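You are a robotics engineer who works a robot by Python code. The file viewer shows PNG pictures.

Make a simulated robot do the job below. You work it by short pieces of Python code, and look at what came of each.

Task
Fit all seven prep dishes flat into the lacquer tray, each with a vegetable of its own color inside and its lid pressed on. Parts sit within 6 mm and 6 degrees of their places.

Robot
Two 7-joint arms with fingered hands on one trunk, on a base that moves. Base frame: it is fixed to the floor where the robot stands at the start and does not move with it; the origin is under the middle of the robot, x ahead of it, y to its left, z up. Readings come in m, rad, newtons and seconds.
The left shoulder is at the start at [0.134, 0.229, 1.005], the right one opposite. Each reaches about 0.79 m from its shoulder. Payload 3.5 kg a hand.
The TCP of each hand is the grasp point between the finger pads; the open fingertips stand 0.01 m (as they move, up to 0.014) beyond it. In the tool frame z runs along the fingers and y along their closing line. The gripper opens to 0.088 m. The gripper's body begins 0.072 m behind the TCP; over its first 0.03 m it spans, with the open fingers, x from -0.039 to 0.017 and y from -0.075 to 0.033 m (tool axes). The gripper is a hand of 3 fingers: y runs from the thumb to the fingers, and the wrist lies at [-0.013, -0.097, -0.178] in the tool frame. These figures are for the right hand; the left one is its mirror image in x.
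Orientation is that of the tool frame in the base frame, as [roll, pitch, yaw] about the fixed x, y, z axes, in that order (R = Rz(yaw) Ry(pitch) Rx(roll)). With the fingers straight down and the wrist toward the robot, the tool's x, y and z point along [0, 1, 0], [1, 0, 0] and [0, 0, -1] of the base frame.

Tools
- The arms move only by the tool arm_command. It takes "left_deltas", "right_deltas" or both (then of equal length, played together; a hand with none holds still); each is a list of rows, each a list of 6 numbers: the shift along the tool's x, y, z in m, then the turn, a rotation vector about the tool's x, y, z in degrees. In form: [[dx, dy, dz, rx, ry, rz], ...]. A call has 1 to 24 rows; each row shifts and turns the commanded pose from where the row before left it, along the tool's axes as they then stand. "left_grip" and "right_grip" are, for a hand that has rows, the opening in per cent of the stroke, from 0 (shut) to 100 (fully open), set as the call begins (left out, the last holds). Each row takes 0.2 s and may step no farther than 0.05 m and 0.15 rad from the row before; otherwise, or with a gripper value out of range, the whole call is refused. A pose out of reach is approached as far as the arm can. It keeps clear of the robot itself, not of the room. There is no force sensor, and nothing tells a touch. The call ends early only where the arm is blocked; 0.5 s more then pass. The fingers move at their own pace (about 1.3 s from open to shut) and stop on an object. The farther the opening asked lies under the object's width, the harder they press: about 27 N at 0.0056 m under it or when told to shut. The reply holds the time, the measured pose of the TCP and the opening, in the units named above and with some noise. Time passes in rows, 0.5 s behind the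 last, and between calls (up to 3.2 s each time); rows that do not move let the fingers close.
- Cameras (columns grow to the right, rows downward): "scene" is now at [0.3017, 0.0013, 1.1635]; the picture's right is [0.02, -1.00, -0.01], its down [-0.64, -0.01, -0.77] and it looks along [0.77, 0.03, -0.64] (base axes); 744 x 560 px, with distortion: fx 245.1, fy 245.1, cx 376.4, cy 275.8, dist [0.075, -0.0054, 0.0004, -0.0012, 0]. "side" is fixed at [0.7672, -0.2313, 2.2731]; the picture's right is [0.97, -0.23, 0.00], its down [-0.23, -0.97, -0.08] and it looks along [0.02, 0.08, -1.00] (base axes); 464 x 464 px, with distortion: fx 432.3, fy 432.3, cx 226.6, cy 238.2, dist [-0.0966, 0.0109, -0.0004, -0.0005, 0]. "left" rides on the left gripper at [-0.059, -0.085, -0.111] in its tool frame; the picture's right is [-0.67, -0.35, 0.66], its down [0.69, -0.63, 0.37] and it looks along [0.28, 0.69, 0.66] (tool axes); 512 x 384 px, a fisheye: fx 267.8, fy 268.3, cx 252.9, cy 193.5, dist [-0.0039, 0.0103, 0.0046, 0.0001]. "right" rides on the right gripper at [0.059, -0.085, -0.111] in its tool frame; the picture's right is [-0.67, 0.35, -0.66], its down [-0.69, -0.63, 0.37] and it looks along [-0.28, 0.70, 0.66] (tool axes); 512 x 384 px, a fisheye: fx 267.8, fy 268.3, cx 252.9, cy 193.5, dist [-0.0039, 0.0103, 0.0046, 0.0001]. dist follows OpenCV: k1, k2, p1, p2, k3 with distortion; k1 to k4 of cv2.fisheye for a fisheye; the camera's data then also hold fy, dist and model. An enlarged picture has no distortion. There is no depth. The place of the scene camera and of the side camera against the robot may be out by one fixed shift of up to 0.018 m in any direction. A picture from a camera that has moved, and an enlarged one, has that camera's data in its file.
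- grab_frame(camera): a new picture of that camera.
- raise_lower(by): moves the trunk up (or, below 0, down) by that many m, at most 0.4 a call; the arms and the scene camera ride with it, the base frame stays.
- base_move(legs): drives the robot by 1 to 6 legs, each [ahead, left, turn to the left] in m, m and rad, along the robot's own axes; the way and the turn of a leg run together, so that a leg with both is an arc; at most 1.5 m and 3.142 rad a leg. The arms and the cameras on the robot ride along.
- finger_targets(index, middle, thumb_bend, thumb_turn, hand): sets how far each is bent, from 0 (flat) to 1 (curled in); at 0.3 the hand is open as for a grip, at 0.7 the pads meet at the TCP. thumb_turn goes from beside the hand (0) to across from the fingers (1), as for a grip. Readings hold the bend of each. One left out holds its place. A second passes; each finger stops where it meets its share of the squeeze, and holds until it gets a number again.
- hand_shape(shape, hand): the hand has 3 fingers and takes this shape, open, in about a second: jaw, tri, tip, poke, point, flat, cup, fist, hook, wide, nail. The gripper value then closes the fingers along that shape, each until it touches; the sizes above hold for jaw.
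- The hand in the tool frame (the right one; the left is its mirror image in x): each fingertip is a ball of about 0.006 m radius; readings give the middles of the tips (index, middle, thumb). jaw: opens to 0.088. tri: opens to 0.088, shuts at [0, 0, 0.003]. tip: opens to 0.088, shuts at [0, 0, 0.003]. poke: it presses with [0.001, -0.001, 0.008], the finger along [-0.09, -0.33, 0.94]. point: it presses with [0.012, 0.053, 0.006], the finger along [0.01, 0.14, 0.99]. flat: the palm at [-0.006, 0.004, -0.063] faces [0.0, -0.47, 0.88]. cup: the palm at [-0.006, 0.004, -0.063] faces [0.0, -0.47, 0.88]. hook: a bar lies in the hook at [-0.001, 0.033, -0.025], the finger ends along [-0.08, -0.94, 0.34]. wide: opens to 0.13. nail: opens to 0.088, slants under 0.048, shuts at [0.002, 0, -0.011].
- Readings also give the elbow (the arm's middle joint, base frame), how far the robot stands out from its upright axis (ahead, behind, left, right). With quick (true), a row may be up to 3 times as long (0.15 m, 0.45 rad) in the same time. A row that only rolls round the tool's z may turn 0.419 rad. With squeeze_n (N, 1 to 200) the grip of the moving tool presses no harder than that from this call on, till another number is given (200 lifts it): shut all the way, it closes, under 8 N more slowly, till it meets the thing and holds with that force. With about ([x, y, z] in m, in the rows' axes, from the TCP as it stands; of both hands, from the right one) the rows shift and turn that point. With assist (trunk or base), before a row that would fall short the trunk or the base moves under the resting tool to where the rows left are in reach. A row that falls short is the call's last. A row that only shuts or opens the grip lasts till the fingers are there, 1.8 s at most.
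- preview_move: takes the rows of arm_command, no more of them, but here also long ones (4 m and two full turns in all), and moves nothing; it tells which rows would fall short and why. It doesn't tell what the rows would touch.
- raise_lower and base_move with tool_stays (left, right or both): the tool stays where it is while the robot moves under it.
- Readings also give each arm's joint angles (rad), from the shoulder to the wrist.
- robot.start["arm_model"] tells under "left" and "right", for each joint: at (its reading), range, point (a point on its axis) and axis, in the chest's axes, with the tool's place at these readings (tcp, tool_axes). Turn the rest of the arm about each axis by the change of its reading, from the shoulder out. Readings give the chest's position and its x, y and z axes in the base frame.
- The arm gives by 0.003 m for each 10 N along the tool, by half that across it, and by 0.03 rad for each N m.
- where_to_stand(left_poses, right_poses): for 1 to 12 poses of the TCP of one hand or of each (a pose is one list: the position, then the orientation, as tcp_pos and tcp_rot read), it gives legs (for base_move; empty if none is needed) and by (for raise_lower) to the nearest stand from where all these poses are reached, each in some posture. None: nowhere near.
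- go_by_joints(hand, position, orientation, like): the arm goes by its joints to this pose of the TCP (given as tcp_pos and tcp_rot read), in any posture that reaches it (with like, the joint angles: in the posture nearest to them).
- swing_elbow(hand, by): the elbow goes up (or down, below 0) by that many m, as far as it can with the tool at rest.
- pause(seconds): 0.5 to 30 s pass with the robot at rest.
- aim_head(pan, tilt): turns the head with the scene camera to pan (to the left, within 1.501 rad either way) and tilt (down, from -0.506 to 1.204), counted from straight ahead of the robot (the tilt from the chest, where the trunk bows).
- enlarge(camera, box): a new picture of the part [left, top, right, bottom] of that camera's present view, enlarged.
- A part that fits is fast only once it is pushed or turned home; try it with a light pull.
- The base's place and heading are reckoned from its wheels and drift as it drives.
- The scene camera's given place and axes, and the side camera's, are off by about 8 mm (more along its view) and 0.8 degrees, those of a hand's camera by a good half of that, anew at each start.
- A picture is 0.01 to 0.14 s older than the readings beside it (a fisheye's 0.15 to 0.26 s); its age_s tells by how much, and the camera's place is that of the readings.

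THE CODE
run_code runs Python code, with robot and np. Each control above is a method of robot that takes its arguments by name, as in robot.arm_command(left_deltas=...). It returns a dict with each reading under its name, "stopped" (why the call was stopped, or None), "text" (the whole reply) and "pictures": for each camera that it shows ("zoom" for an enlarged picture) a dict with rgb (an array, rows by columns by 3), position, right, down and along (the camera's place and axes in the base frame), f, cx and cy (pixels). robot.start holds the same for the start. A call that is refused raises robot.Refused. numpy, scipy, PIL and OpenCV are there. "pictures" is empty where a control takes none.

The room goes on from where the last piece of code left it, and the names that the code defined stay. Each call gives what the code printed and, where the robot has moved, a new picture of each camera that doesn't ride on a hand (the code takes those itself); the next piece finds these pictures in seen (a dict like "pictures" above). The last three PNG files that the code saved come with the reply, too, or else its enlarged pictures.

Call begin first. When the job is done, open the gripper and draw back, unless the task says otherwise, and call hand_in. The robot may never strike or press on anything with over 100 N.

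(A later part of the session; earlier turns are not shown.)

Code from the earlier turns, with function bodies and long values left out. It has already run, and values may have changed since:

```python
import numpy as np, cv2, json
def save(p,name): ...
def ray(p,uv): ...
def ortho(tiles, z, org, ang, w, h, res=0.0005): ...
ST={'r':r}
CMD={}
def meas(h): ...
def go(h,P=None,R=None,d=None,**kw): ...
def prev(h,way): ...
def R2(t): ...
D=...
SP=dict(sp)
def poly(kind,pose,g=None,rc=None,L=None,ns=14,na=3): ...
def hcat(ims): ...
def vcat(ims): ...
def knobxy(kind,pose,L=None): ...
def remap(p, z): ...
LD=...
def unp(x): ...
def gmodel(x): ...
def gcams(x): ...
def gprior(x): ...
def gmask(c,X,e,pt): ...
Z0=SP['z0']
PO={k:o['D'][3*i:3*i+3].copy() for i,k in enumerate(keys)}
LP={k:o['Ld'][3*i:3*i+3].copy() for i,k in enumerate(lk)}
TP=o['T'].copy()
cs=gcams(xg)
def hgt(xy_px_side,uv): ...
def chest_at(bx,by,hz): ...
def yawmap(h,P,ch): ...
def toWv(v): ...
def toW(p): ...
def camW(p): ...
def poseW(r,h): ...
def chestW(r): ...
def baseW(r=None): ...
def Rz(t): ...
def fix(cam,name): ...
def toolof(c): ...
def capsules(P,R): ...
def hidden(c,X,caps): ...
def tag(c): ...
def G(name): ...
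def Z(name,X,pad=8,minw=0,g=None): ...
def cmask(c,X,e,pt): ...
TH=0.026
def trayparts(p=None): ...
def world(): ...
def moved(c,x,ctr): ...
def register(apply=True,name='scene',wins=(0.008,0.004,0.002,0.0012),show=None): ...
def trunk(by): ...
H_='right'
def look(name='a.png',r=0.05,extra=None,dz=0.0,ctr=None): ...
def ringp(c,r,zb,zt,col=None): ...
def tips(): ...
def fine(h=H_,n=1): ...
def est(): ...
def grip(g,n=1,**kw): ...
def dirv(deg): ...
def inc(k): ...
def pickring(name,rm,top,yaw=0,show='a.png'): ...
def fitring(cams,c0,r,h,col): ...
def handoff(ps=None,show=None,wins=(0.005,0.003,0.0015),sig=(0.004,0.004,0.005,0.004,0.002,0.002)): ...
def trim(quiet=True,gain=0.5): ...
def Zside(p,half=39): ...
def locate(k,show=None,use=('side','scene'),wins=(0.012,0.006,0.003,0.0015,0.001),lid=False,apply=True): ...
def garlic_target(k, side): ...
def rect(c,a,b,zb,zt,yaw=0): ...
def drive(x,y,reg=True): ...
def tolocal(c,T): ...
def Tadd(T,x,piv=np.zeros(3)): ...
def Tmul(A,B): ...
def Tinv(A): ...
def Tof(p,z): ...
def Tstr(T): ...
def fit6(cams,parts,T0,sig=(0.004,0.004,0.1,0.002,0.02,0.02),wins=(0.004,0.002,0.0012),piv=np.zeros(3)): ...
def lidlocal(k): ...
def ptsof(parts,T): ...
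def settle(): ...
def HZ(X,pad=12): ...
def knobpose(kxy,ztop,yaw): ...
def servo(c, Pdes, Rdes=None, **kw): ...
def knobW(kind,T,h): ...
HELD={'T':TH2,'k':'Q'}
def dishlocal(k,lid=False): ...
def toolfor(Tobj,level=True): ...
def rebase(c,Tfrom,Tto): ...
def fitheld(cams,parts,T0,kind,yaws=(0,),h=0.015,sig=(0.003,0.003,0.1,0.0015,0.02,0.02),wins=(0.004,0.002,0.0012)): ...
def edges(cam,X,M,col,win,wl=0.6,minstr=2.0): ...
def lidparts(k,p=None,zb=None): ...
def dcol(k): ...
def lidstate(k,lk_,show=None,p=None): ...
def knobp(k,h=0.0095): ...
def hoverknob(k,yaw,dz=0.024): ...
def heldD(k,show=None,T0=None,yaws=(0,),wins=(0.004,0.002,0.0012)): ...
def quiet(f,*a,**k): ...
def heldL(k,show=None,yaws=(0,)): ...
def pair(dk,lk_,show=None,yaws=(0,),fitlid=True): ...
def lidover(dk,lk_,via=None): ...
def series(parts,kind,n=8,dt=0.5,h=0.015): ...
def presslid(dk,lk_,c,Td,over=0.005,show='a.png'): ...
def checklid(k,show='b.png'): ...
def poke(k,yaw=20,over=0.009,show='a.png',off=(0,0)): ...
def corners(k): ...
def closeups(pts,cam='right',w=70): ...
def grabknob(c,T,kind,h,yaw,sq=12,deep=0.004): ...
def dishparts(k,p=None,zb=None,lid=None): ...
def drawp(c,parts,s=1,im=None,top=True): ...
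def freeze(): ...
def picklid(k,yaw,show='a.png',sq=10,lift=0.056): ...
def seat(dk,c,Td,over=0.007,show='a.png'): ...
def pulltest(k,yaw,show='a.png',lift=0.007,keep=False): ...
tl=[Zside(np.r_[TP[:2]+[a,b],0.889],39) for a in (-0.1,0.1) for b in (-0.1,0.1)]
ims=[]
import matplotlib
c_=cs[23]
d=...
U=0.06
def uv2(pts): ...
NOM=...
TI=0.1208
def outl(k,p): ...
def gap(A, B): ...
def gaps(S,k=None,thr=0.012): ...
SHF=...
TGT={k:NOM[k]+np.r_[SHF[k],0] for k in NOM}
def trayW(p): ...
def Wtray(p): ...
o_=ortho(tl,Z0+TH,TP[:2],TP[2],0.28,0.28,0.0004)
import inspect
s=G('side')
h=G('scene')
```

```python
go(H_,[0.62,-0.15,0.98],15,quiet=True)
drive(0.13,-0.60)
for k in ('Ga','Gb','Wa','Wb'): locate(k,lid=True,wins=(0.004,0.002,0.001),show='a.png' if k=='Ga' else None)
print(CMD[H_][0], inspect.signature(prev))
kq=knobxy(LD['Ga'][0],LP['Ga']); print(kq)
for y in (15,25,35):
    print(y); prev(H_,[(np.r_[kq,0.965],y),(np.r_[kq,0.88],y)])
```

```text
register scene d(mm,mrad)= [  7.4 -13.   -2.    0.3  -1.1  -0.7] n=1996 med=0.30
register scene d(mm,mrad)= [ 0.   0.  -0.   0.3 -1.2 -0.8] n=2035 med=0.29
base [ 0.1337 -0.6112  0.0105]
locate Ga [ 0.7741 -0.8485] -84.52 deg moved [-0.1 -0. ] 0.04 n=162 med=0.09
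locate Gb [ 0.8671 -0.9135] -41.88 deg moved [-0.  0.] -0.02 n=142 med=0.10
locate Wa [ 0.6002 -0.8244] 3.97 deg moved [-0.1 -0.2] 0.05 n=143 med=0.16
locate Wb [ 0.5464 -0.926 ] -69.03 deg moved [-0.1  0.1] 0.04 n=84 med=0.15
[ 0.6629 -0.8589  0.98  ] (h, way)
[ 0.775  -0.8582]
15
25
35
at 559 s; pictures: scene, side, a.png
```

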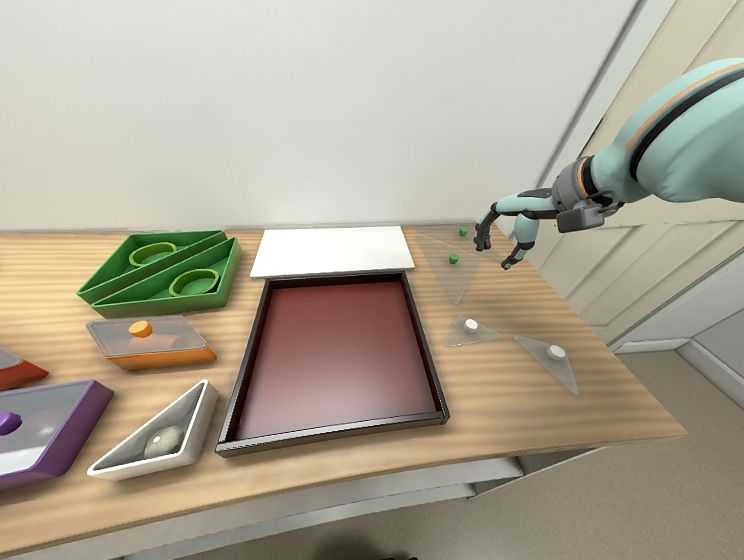

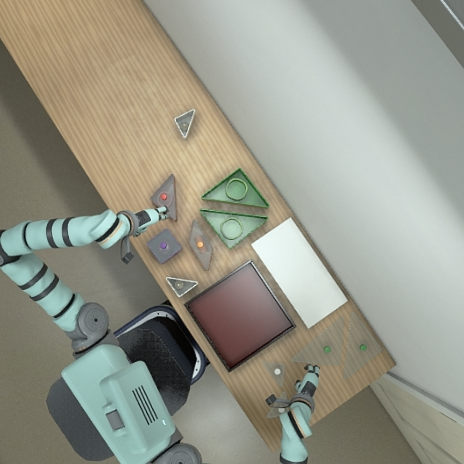

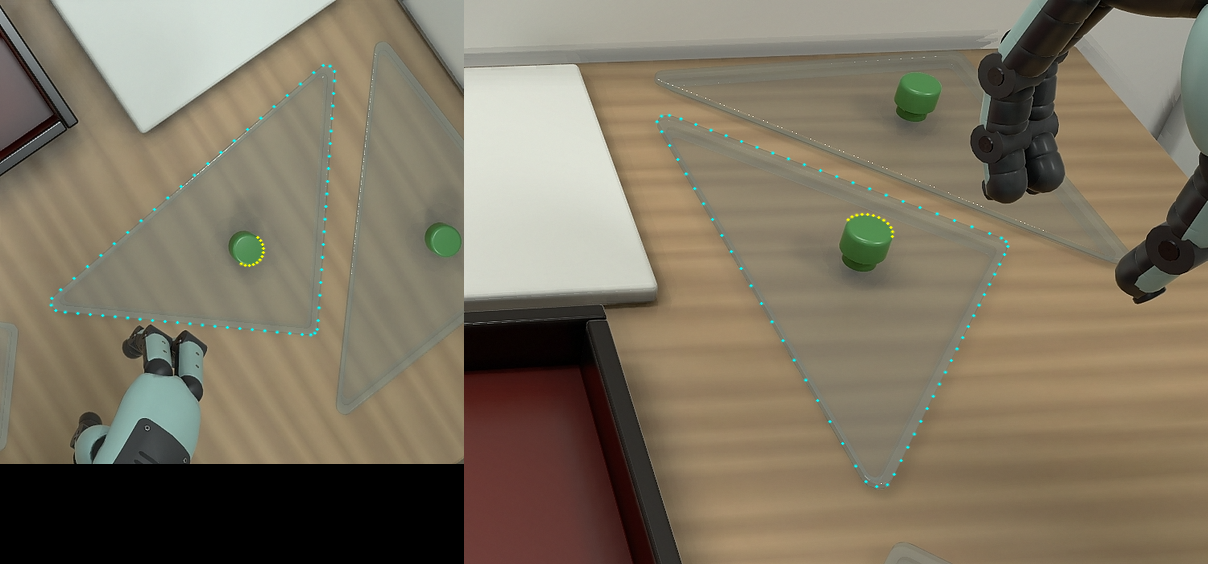

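```python
print(prev(H_,[(np.r_[kq,0.965],25),(np.r_[kq,0.88],25)]))
c,T=quiet(picklid,'Ga',25)
print(Tstr(T),ST['r']['right_fingertips'])
```

```text
every row is in reach
right fingertips at the last pose, as now bent (base frame): [[1.047, -0.464, 0.878], [1.058, -0.474, 0.878], [1.021, -0.504, 0.878]]
lid seen [ 0.7735 -0.8485  0.8626] yaw=-84.71 tilt=(0.01,-0.03) n=61 med=0.08
right t=562.9 P=[ 0.7753 -0.8568  0.8779] yaw=25.2 tilt=0.3 err=[-0.4  3.5 -0.2] w=0.0363 q=[ 1.43  1.27 -1.07  1.62  1.69 -1.1   0.61] elb=[ 0.45 -1.07  1.06]
grip 0 w 0.0115 tips [[0.0068, 0.0098, 0.0028], [-0.0066, 0.0125, 0.003], [-0.0002, -0.0136, 0.0024]]
freeze fingers [0.68, 0.65, 0.64, 1.0] [[0.0068, 0.0098, 0.0028], [-0.0066, 0.0125, 0.003], [0.0, -0.0142, 0.0031]]
held [ 0.7753 -0.8482  0.9204] yaw=-84.78 tilt=(0.26,-0.15) n=46 med=0.04 
head [ 0.7742 -0.8472  0.9197] yaw=-84.66 tilt=(-1.06,-0.34) knob top in tool [-0.0026 -0.0016 -0.0049]
[ 0.7753 -0.8482  0.9204] yaw=-84.78 tilt=(0.26,-0.15) [[0.0068, 0.0098, 0.0028], [-0.0066, 0.0125, 0.003], [0.0, -0.0142, 0.0031]]
at 568 s; pictures: scene, side, a.png
```

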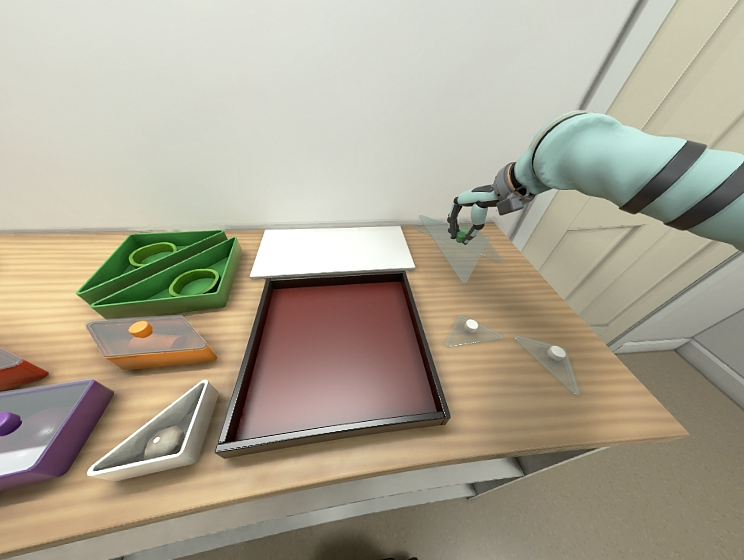

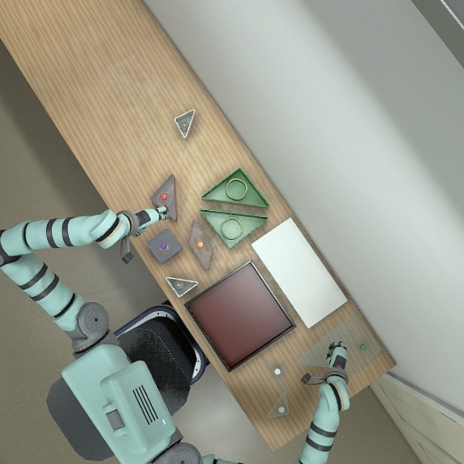

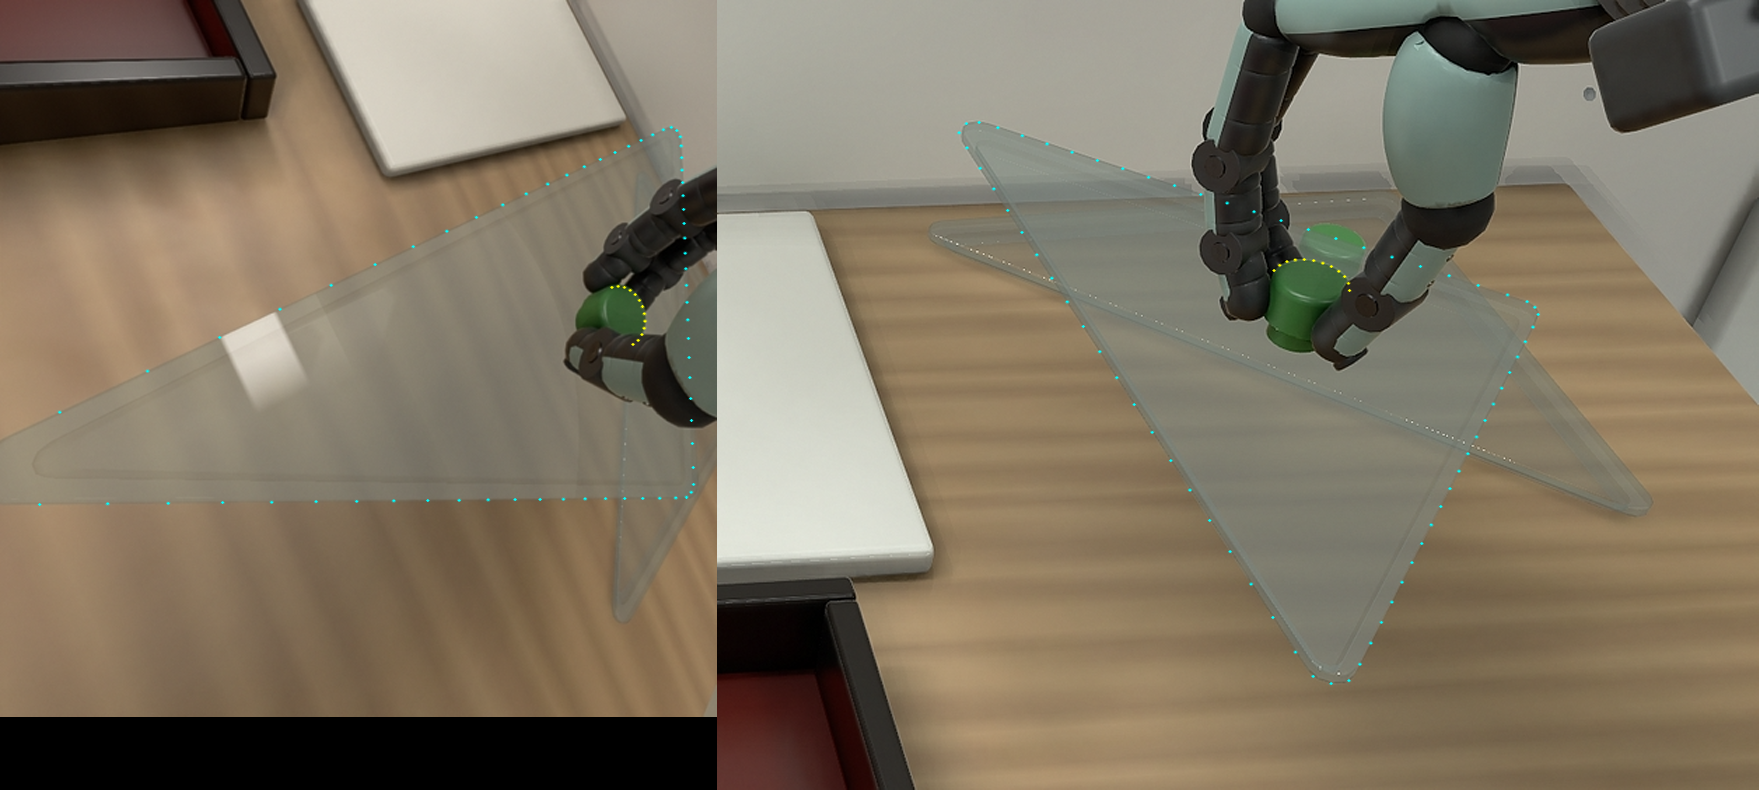

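```python
go(H_,d=[0,0,0.045],step=0.015,quiet=True)
go(H_,d=[-0.05,0,0],step=0.02,quiet=True)
drive(0.11,-0.15)
quiet(locate,'G2',wins=(0.004,0.002,0.001))
quiet(heldL,'Ga',None,(-2,0,2))
Tt=toolfor(Tof(PO['G2'],Z0+SP['H']+0.016)); print(Tt[0]); print(prev(H_,[(np.r_[Tt[0][:2],0.975],Tt[1]),Tt]))
```

```text
register scene d(mm,mrad)= [ 1.   5.3 -7.3 -0.4 -1.1 -1.9] n=1890 med=0.41
base [ 0.111  -0.1442  0.0103]
locate G2 [ 0.7488 -0.3601] -131.15 deg moved [ 1.  -0.9] -0.12 n=118 med=0.35
held [ 0.6999 -0.3847  0.9612] yaw=-84.45 tilt=(0.31,-0.18) n=45 med=0.08 
head [ 0.7001 -0.3838  0.9617] yaw=-84.27 tilt=(-1.77,-0.61) knob top in tool [-0.0027 -0.0016 -0.0044]
[ 0.7449 -0.3655  0.93  ]
every row is in reach
right fingertips at the last pose, as now bent (base frame): [[0.829, -0.045, 0.925], [0.832, -0.058, 0.925], [0.806, -0.052, 0.925]]
at 574 s; pictures: scene, side, 1356_zoom.png, 1359_zoom.png, 1361_zoom.png
```

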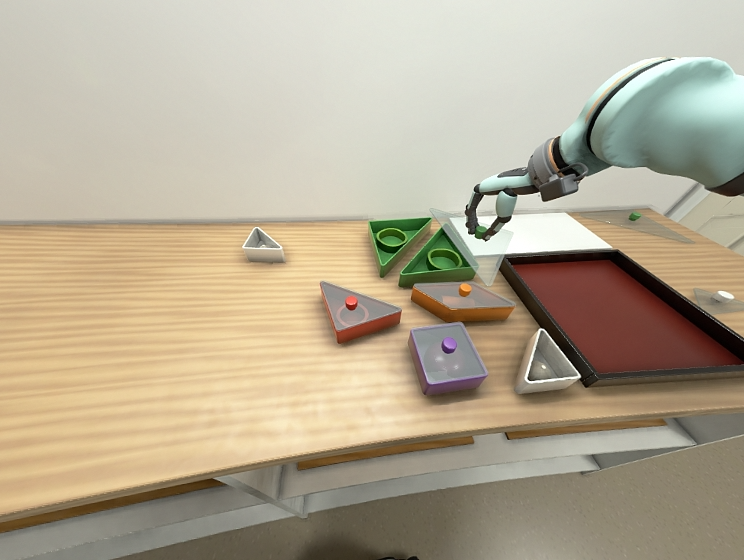

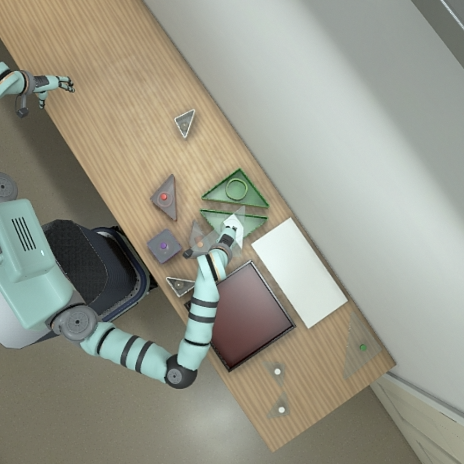

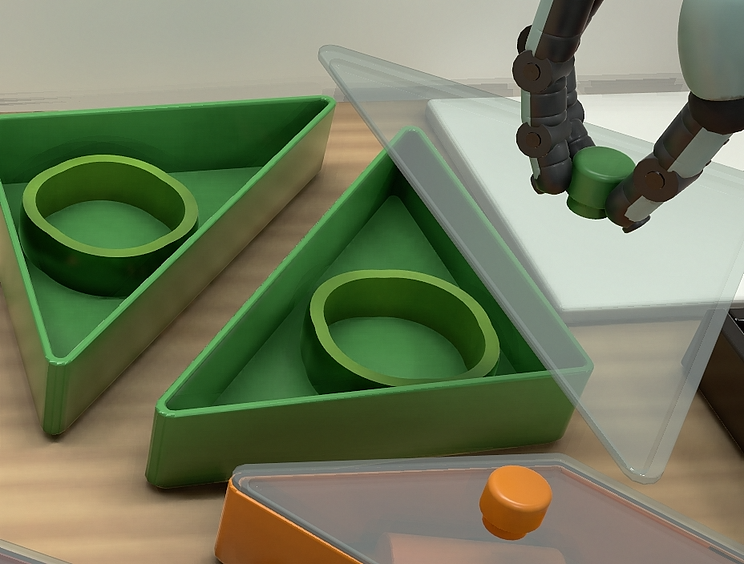

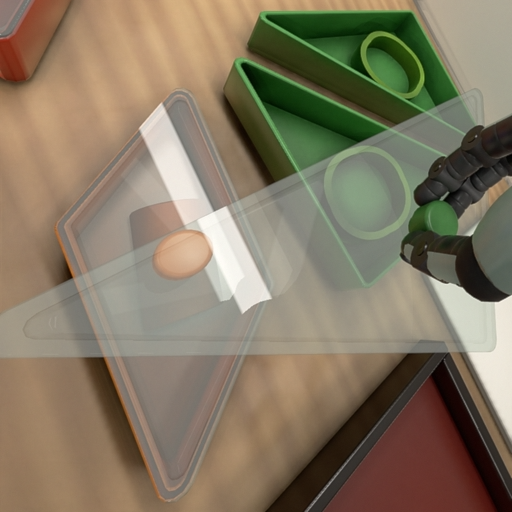

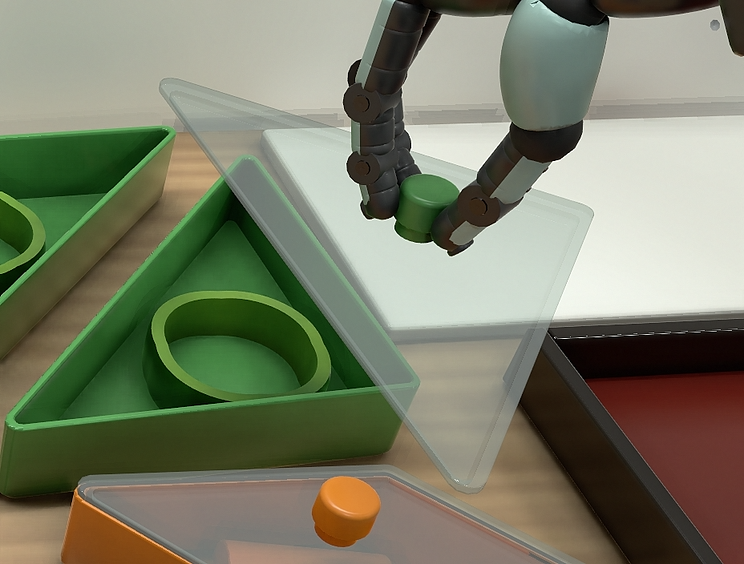

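```python
c,Td,Tl=quiet(lidover,'G2','Ga')
```

```text
right t=576.5 P=[ 0.7425 -0.3638  0.9275] yaw=-20.7 tilt=0.6 err=[-2.5  1.7 -2.5] w=0.0089 q=[ 1.77  1.17 -1.31  1.74  1.62 -1.7   1.91] elb=[ 0.46 -0.56  1.11]
dish [ 0.7489 -0.3608  0.8636] yaw=-131.16 tilt=(-0.00,-0.01) n 50 56 
 predicted [-0.0008 -0.0017  0.0484] yaw=0.12 tilt=(0.04,-0.08) 
 lid in dish [-0.0006 -0.0016  0.0494] yaw=0.17 tilt=(0.37,-1.49) n=90 med=0.08
right t=578.6 P=[ 0.7428 -0.3665  0.9218] yaw=-21.6 tilt=1.8 err=[-2.7  0.8 -1.1] w=0.0089 q=[ 1.74  1.18 -1.31  1.74  1.6  -1.66  1.92] elb=[ 0.46 -0.57  1.11]
dish [ 0.7477 -0.3598  0.8653] yaw=-131.14 tilt=(-0.01,-0.03) n 49 54 
 predicted [-0.0006  0.0001  0.0423] yaw=-0.23 tilt=(-0.26,-0.08) 
 lid in dish [-0.0007  0.0001  0.0423] yaw=-0.23 tilt=(-0.23,-0.31) n=93 med=0.17
at 579 s; pictures: scene, side, a.png, b.png
```

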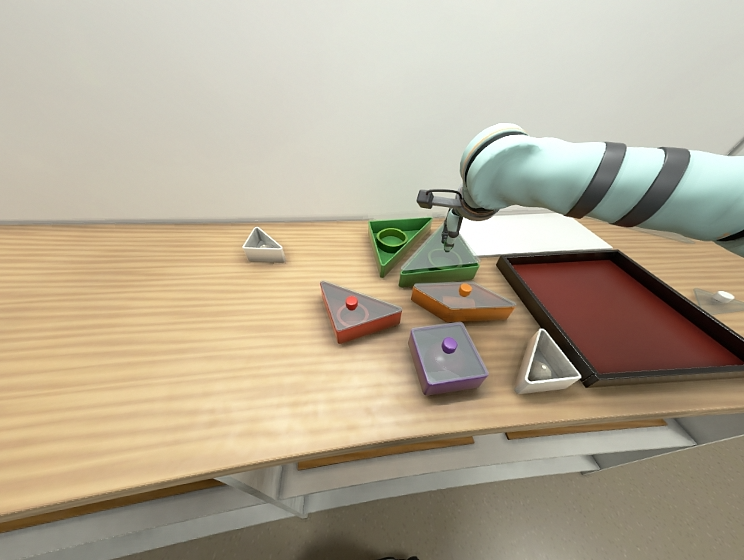

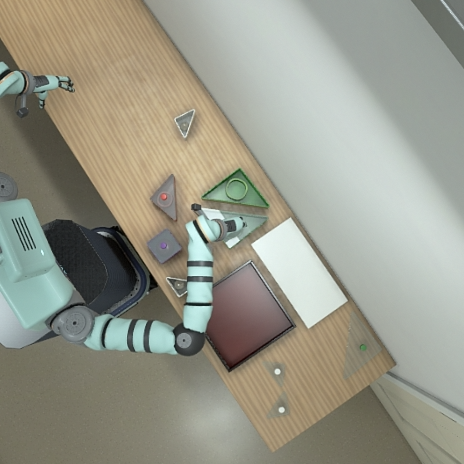

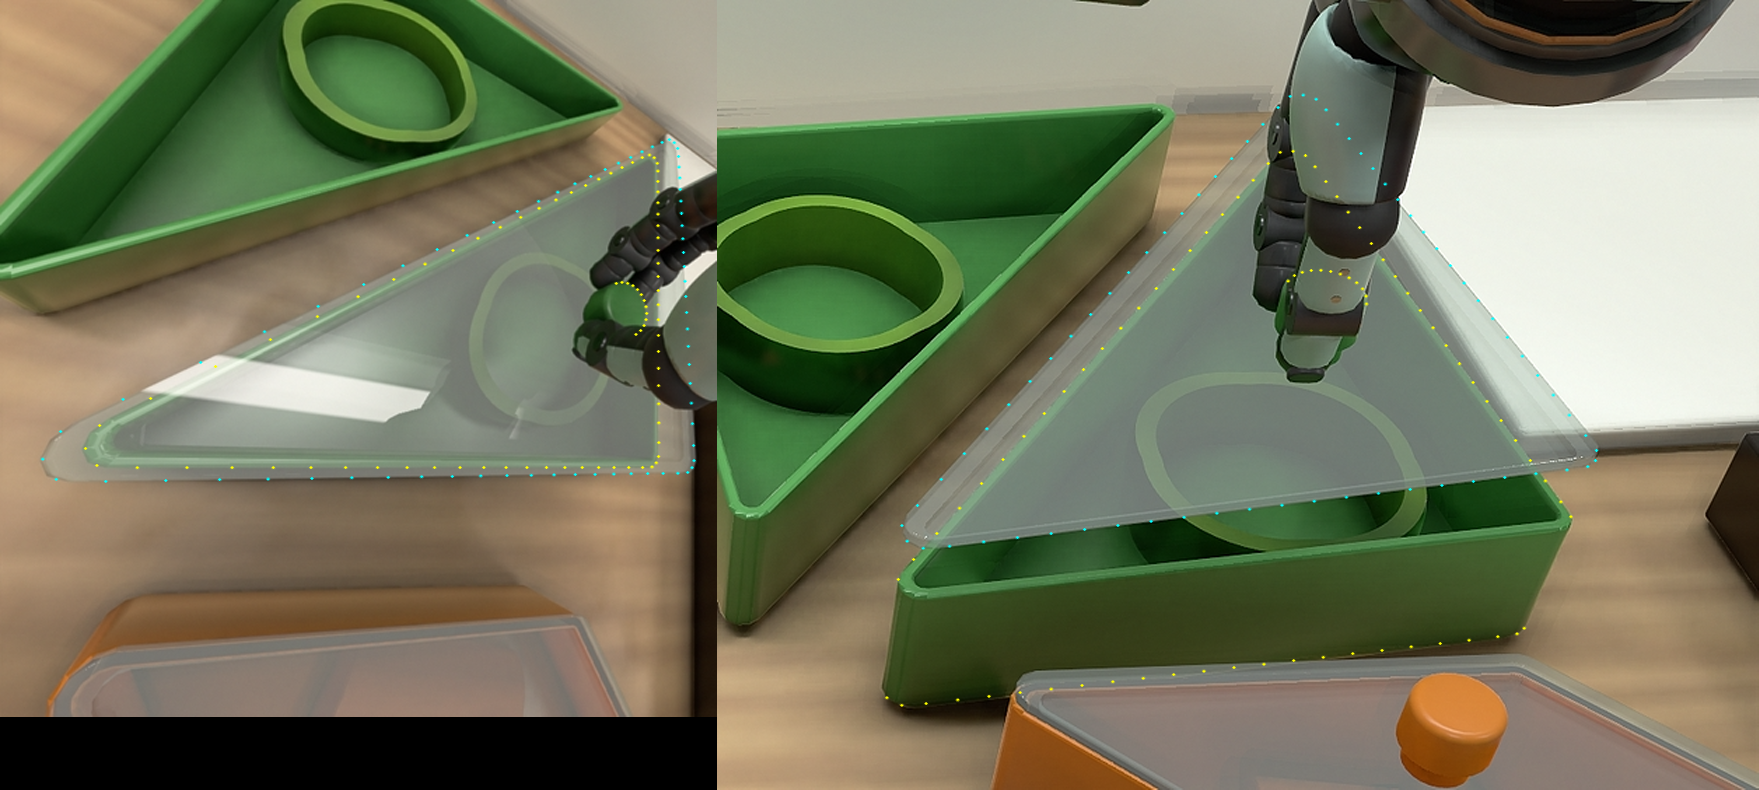

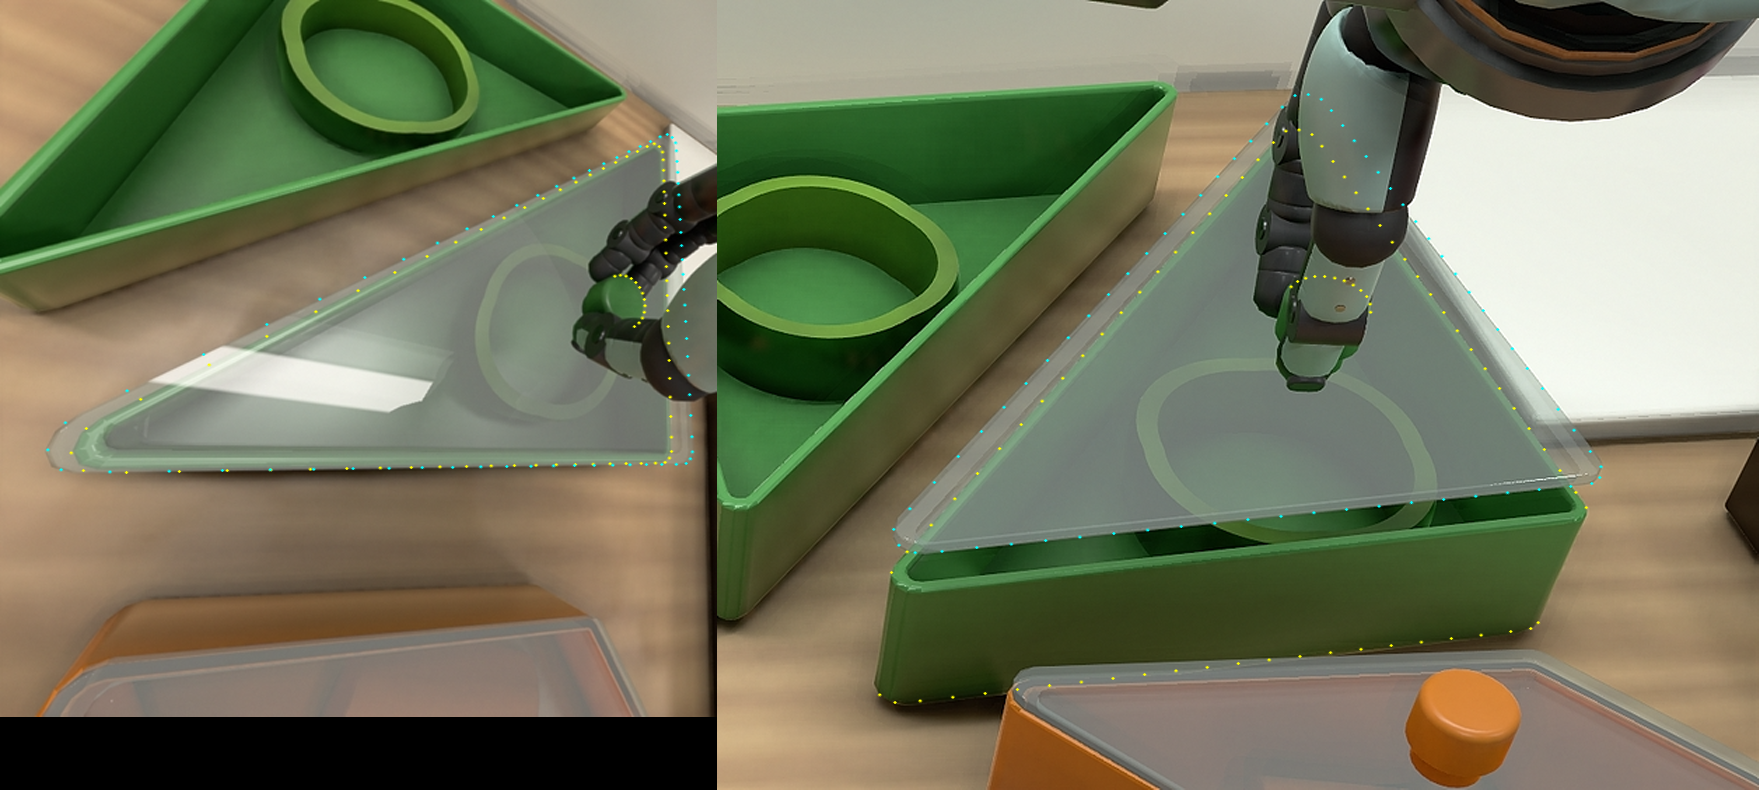

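```python
quiet(seat,'G2',c,Td,over=0.009)
look('b.png',r=0.12,ctr=np.r_[PO['G2'][:2],Z0+0.03]);
```

```text
give 6.7 mm -> about 22 N
grip 38 w 0.0325 tips [[0.0085, 0.024, 0.0026], [-0.0066, 0.0223, 0.0028], [-0.0001, -0.0232, 0.0019]]
at 587 s; pictures: scene, side, a.png, b.png
```

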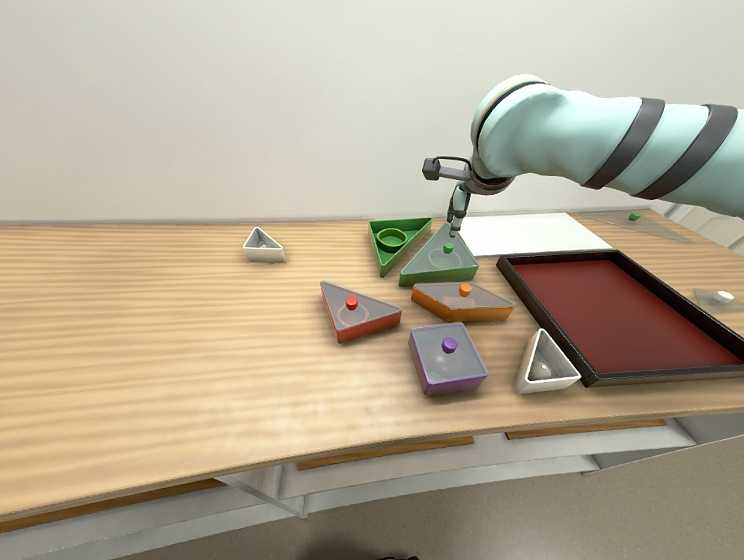

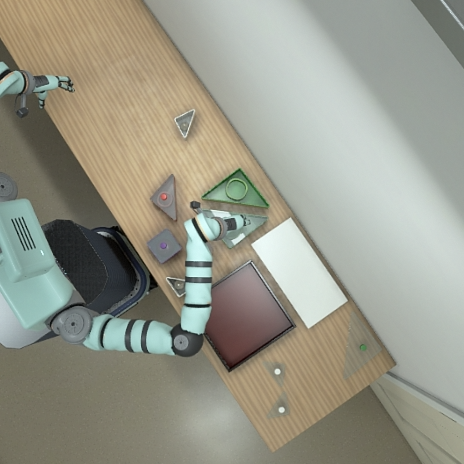

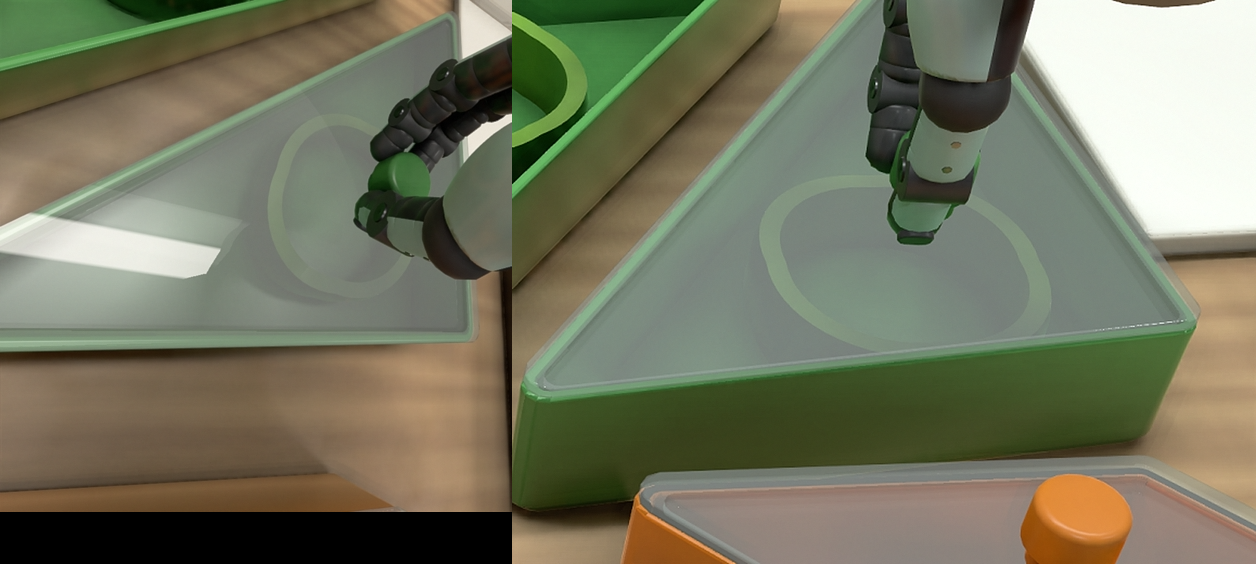

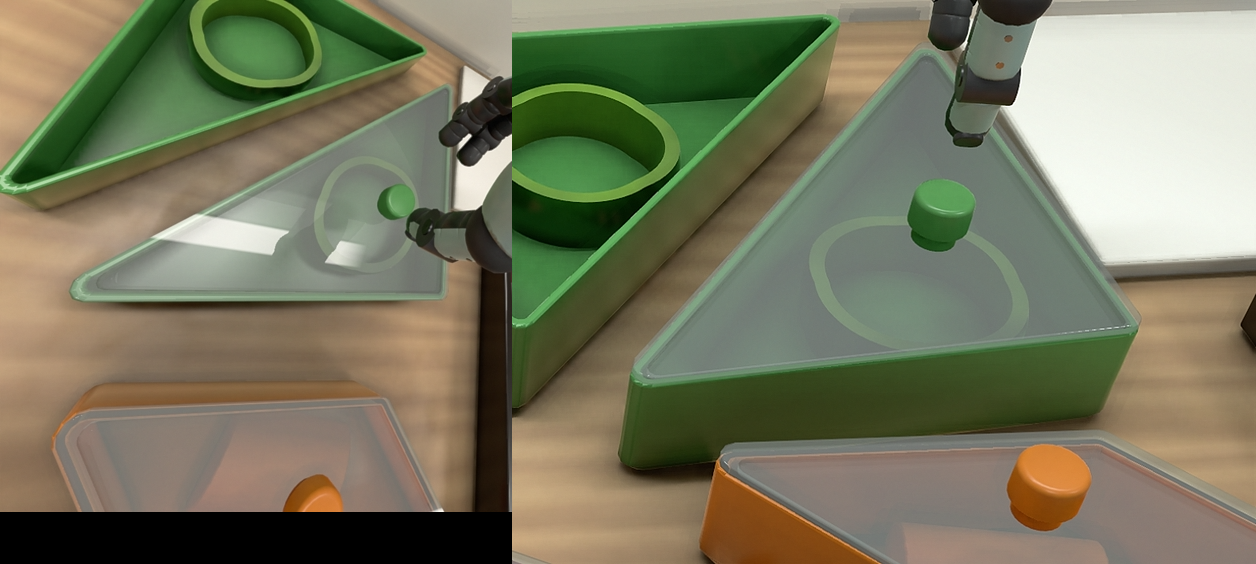

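```python
quiet(locate,'G2',wins=(0.003,0.002,0.001))
quiet(pulltest,'G2',25)
c,T,T2=quiet(heldD,'G2','b.png',None,(-2,0,2))
```

```text
locate G2 [ 0.7493 -0.3599] -131.02 deg moved [0.5 0.2] 0.13 n=151 med=0.31
right t=591.9 P=[ 0.7437 -0.3682  0.9126] yaw=25.0 tilt=0.3 err=[-0.3  0.5 -0.1] w=0.0361 q=[ 1.53  1.28 -1.08  1.68  1.74 -1.19  0.72] elb=[ 0.43 -0.6   1.07]
grip 0 w 0.0122 tips [[0.0071, 0.0105, 0.0029], [-0.0074, 0.011, 0.0024], [0.0004, -0.0134, 0.0022]]
freeze fingers [0.67, 0.66, 0.63, 1.0] [[0.0071, 0.0105, 0.0029], [-0.0074, 0.011, 0.0024], [0.0004, -0.0134, 0.0022]]
held [ 0.7508 -0.3624  0.8707] yaw=-130.59 tilt=(0.13,0.29) 
head [ 0.7461 -0.3599  0.8686] yaw=-129.76 tilt=(-0.41,3.62) knob in tool [-0.002  -0.0017 -0.0003] [[0.0065, 0.011, 0.0027], [-0.0074, 0.011, 0.0024], [0.0004, -0.0134, 0.0022]]
at 597 s; pictures: scene, side, a.png, b.png
```

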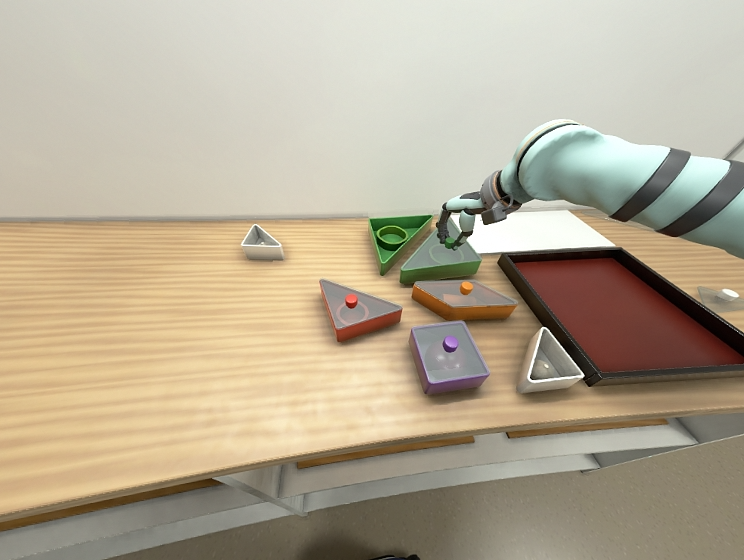

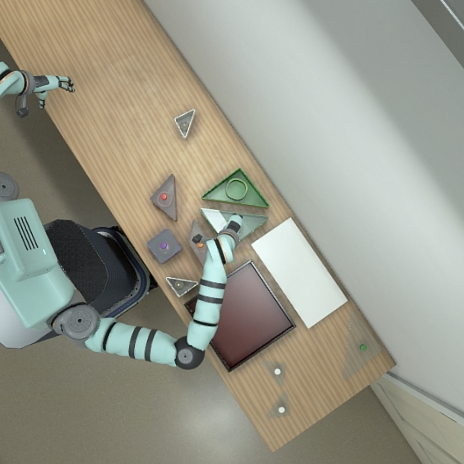

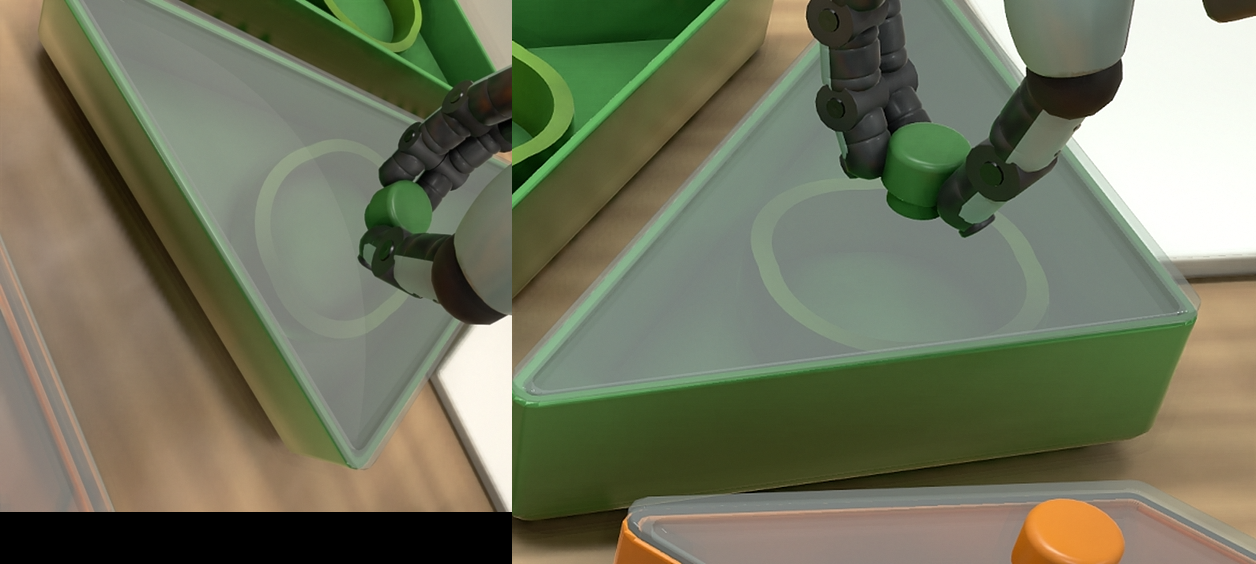

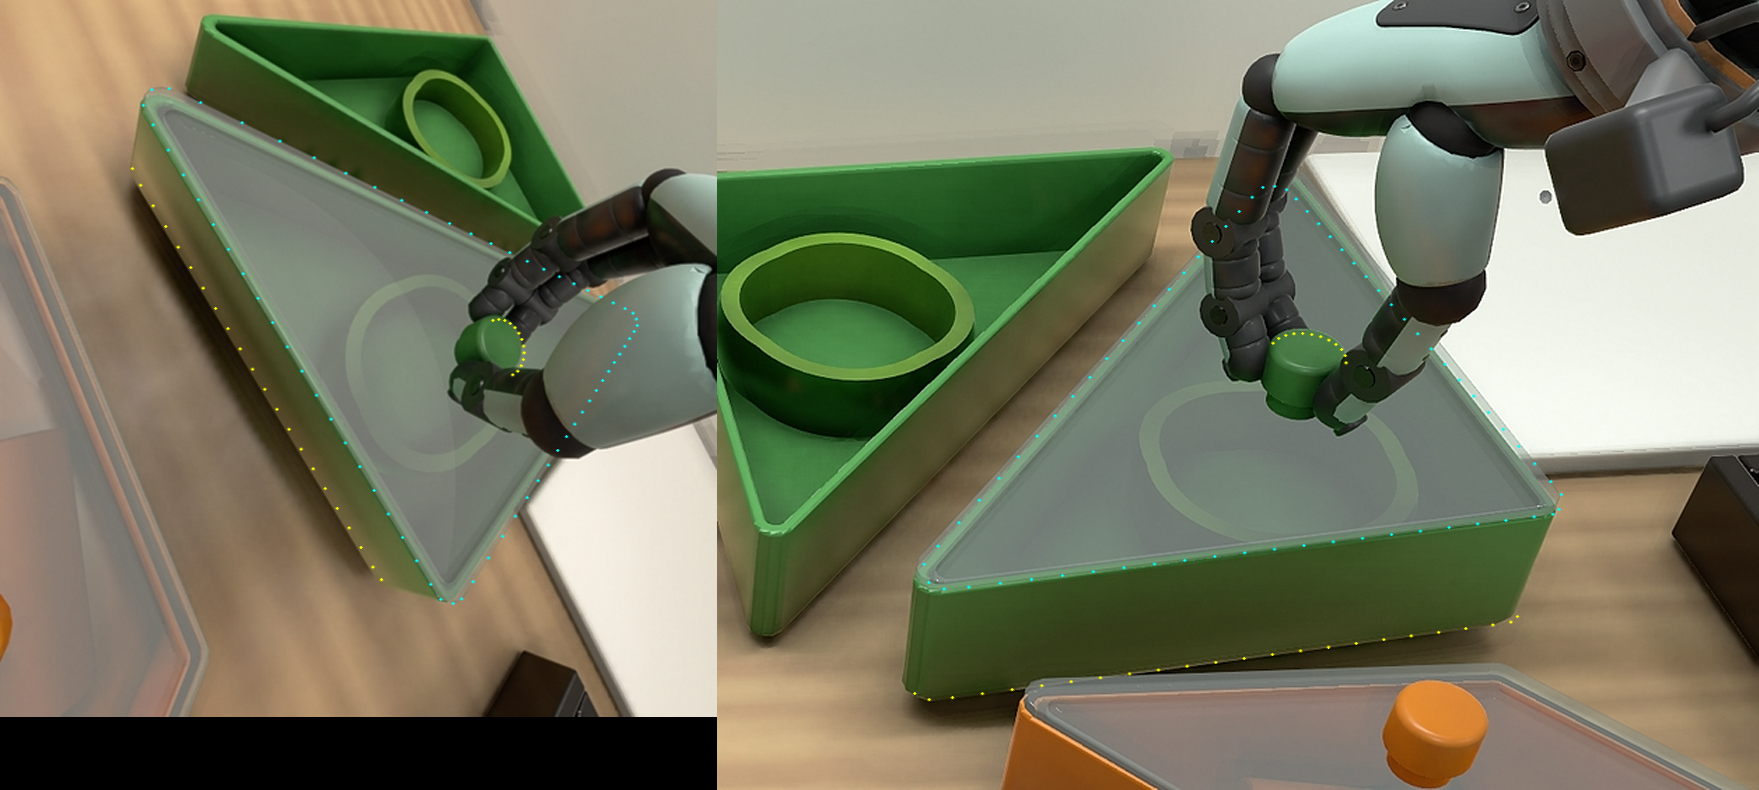

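```python
def held3(k,show='b.png',T0=None,yaws=(0,),side=True,wins=(0.004,0.002,0.0012)):
    g=G(H_); T0=Tmul(toolof(g),HELD['T']) if T0 is None else T0
    ps=dishlocal(k,True); X=ptsof(ps,T0); c=HZ(X); cs=[c,Z('scene',X,14,70)]
    if side: cs.append(Zside(T0[0]+[0,0,0.03],42))
    T=fitheld(cs,ps,T0,D[k][0],yaws,h=0.049,sig=(0.003,0.003,0.1,0.002,0.06,0.06),wins=wins)
    VI,PI,r=ST['res']
    HELD['T']=Tmul(Tinv(toolof(c)),T); print('held',Tstr(T),'n=%d med=%.2f'%ST['fitq'],[round(float(np.median(np.abs(r[VI==i])))*1000,2) for i in range(len(cs)) if (VI==i).any()],'knob in tool',knobW(D[k][0],HELD['T'],0.049).round(4))
    if show: save(hcat([drawp(tolocal(q,T),ps,1.3) for q in cs]),show)
    return c,T
go(H_,d=[0,0,0.015],step=0.002,quiet=True); settle()
c,T=quiet(held3,'G2','b.png',None,(-1.5,0,1.5))
```

```text
held [ 0.7498 -0.3608  0.8817] yaw=-130.84 tilt=(-1.12,2.93) n=169 med=0.24 [0.17, 0.29, 0.23] knob in tool [-0.      0.0002  0.0037]
at 600 s; pictures: scene, side
```

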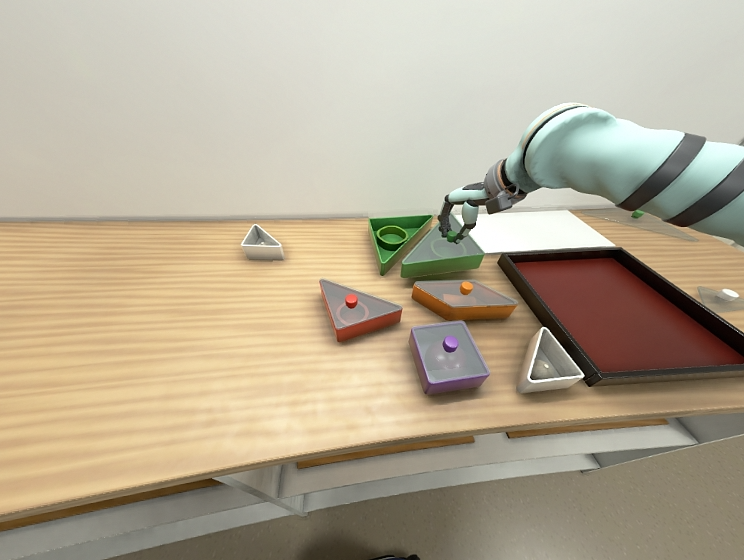

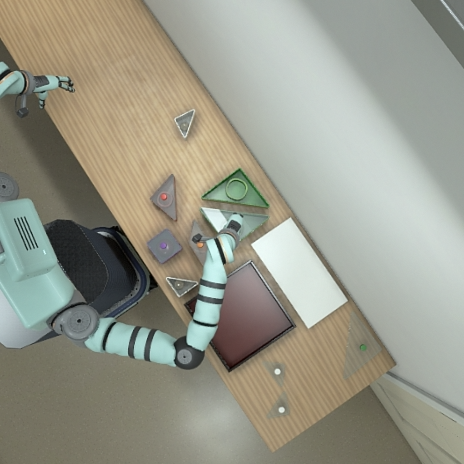

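```python
cams=look('a.png',r=0.03,dz=0.005)
c,T=quiet(held3,'G2','c.png',None,(0,),False)
print(ST['r']['right_fingertips'],meas(H_)[0],CMD[H_][0])
```

```text
held [ 0.75   -0.3596  0.8817] yaw=-130.11 tilt=(0.20,2.88) n=106 med=0.27 [0.26, 0.31] knob in tool [-0.0002  0.0004  0.0039]
[[0.0065, 0.011, 0.0027], [-0.0074, 0.011, 0.0024], [0.0004, -0.0134, 0.0022]] [ 0.7449 -0.368   0.935 ] [ 0.7441 -0.3686  0.9347]
at 600 s; pictures: a.png, c.png
```

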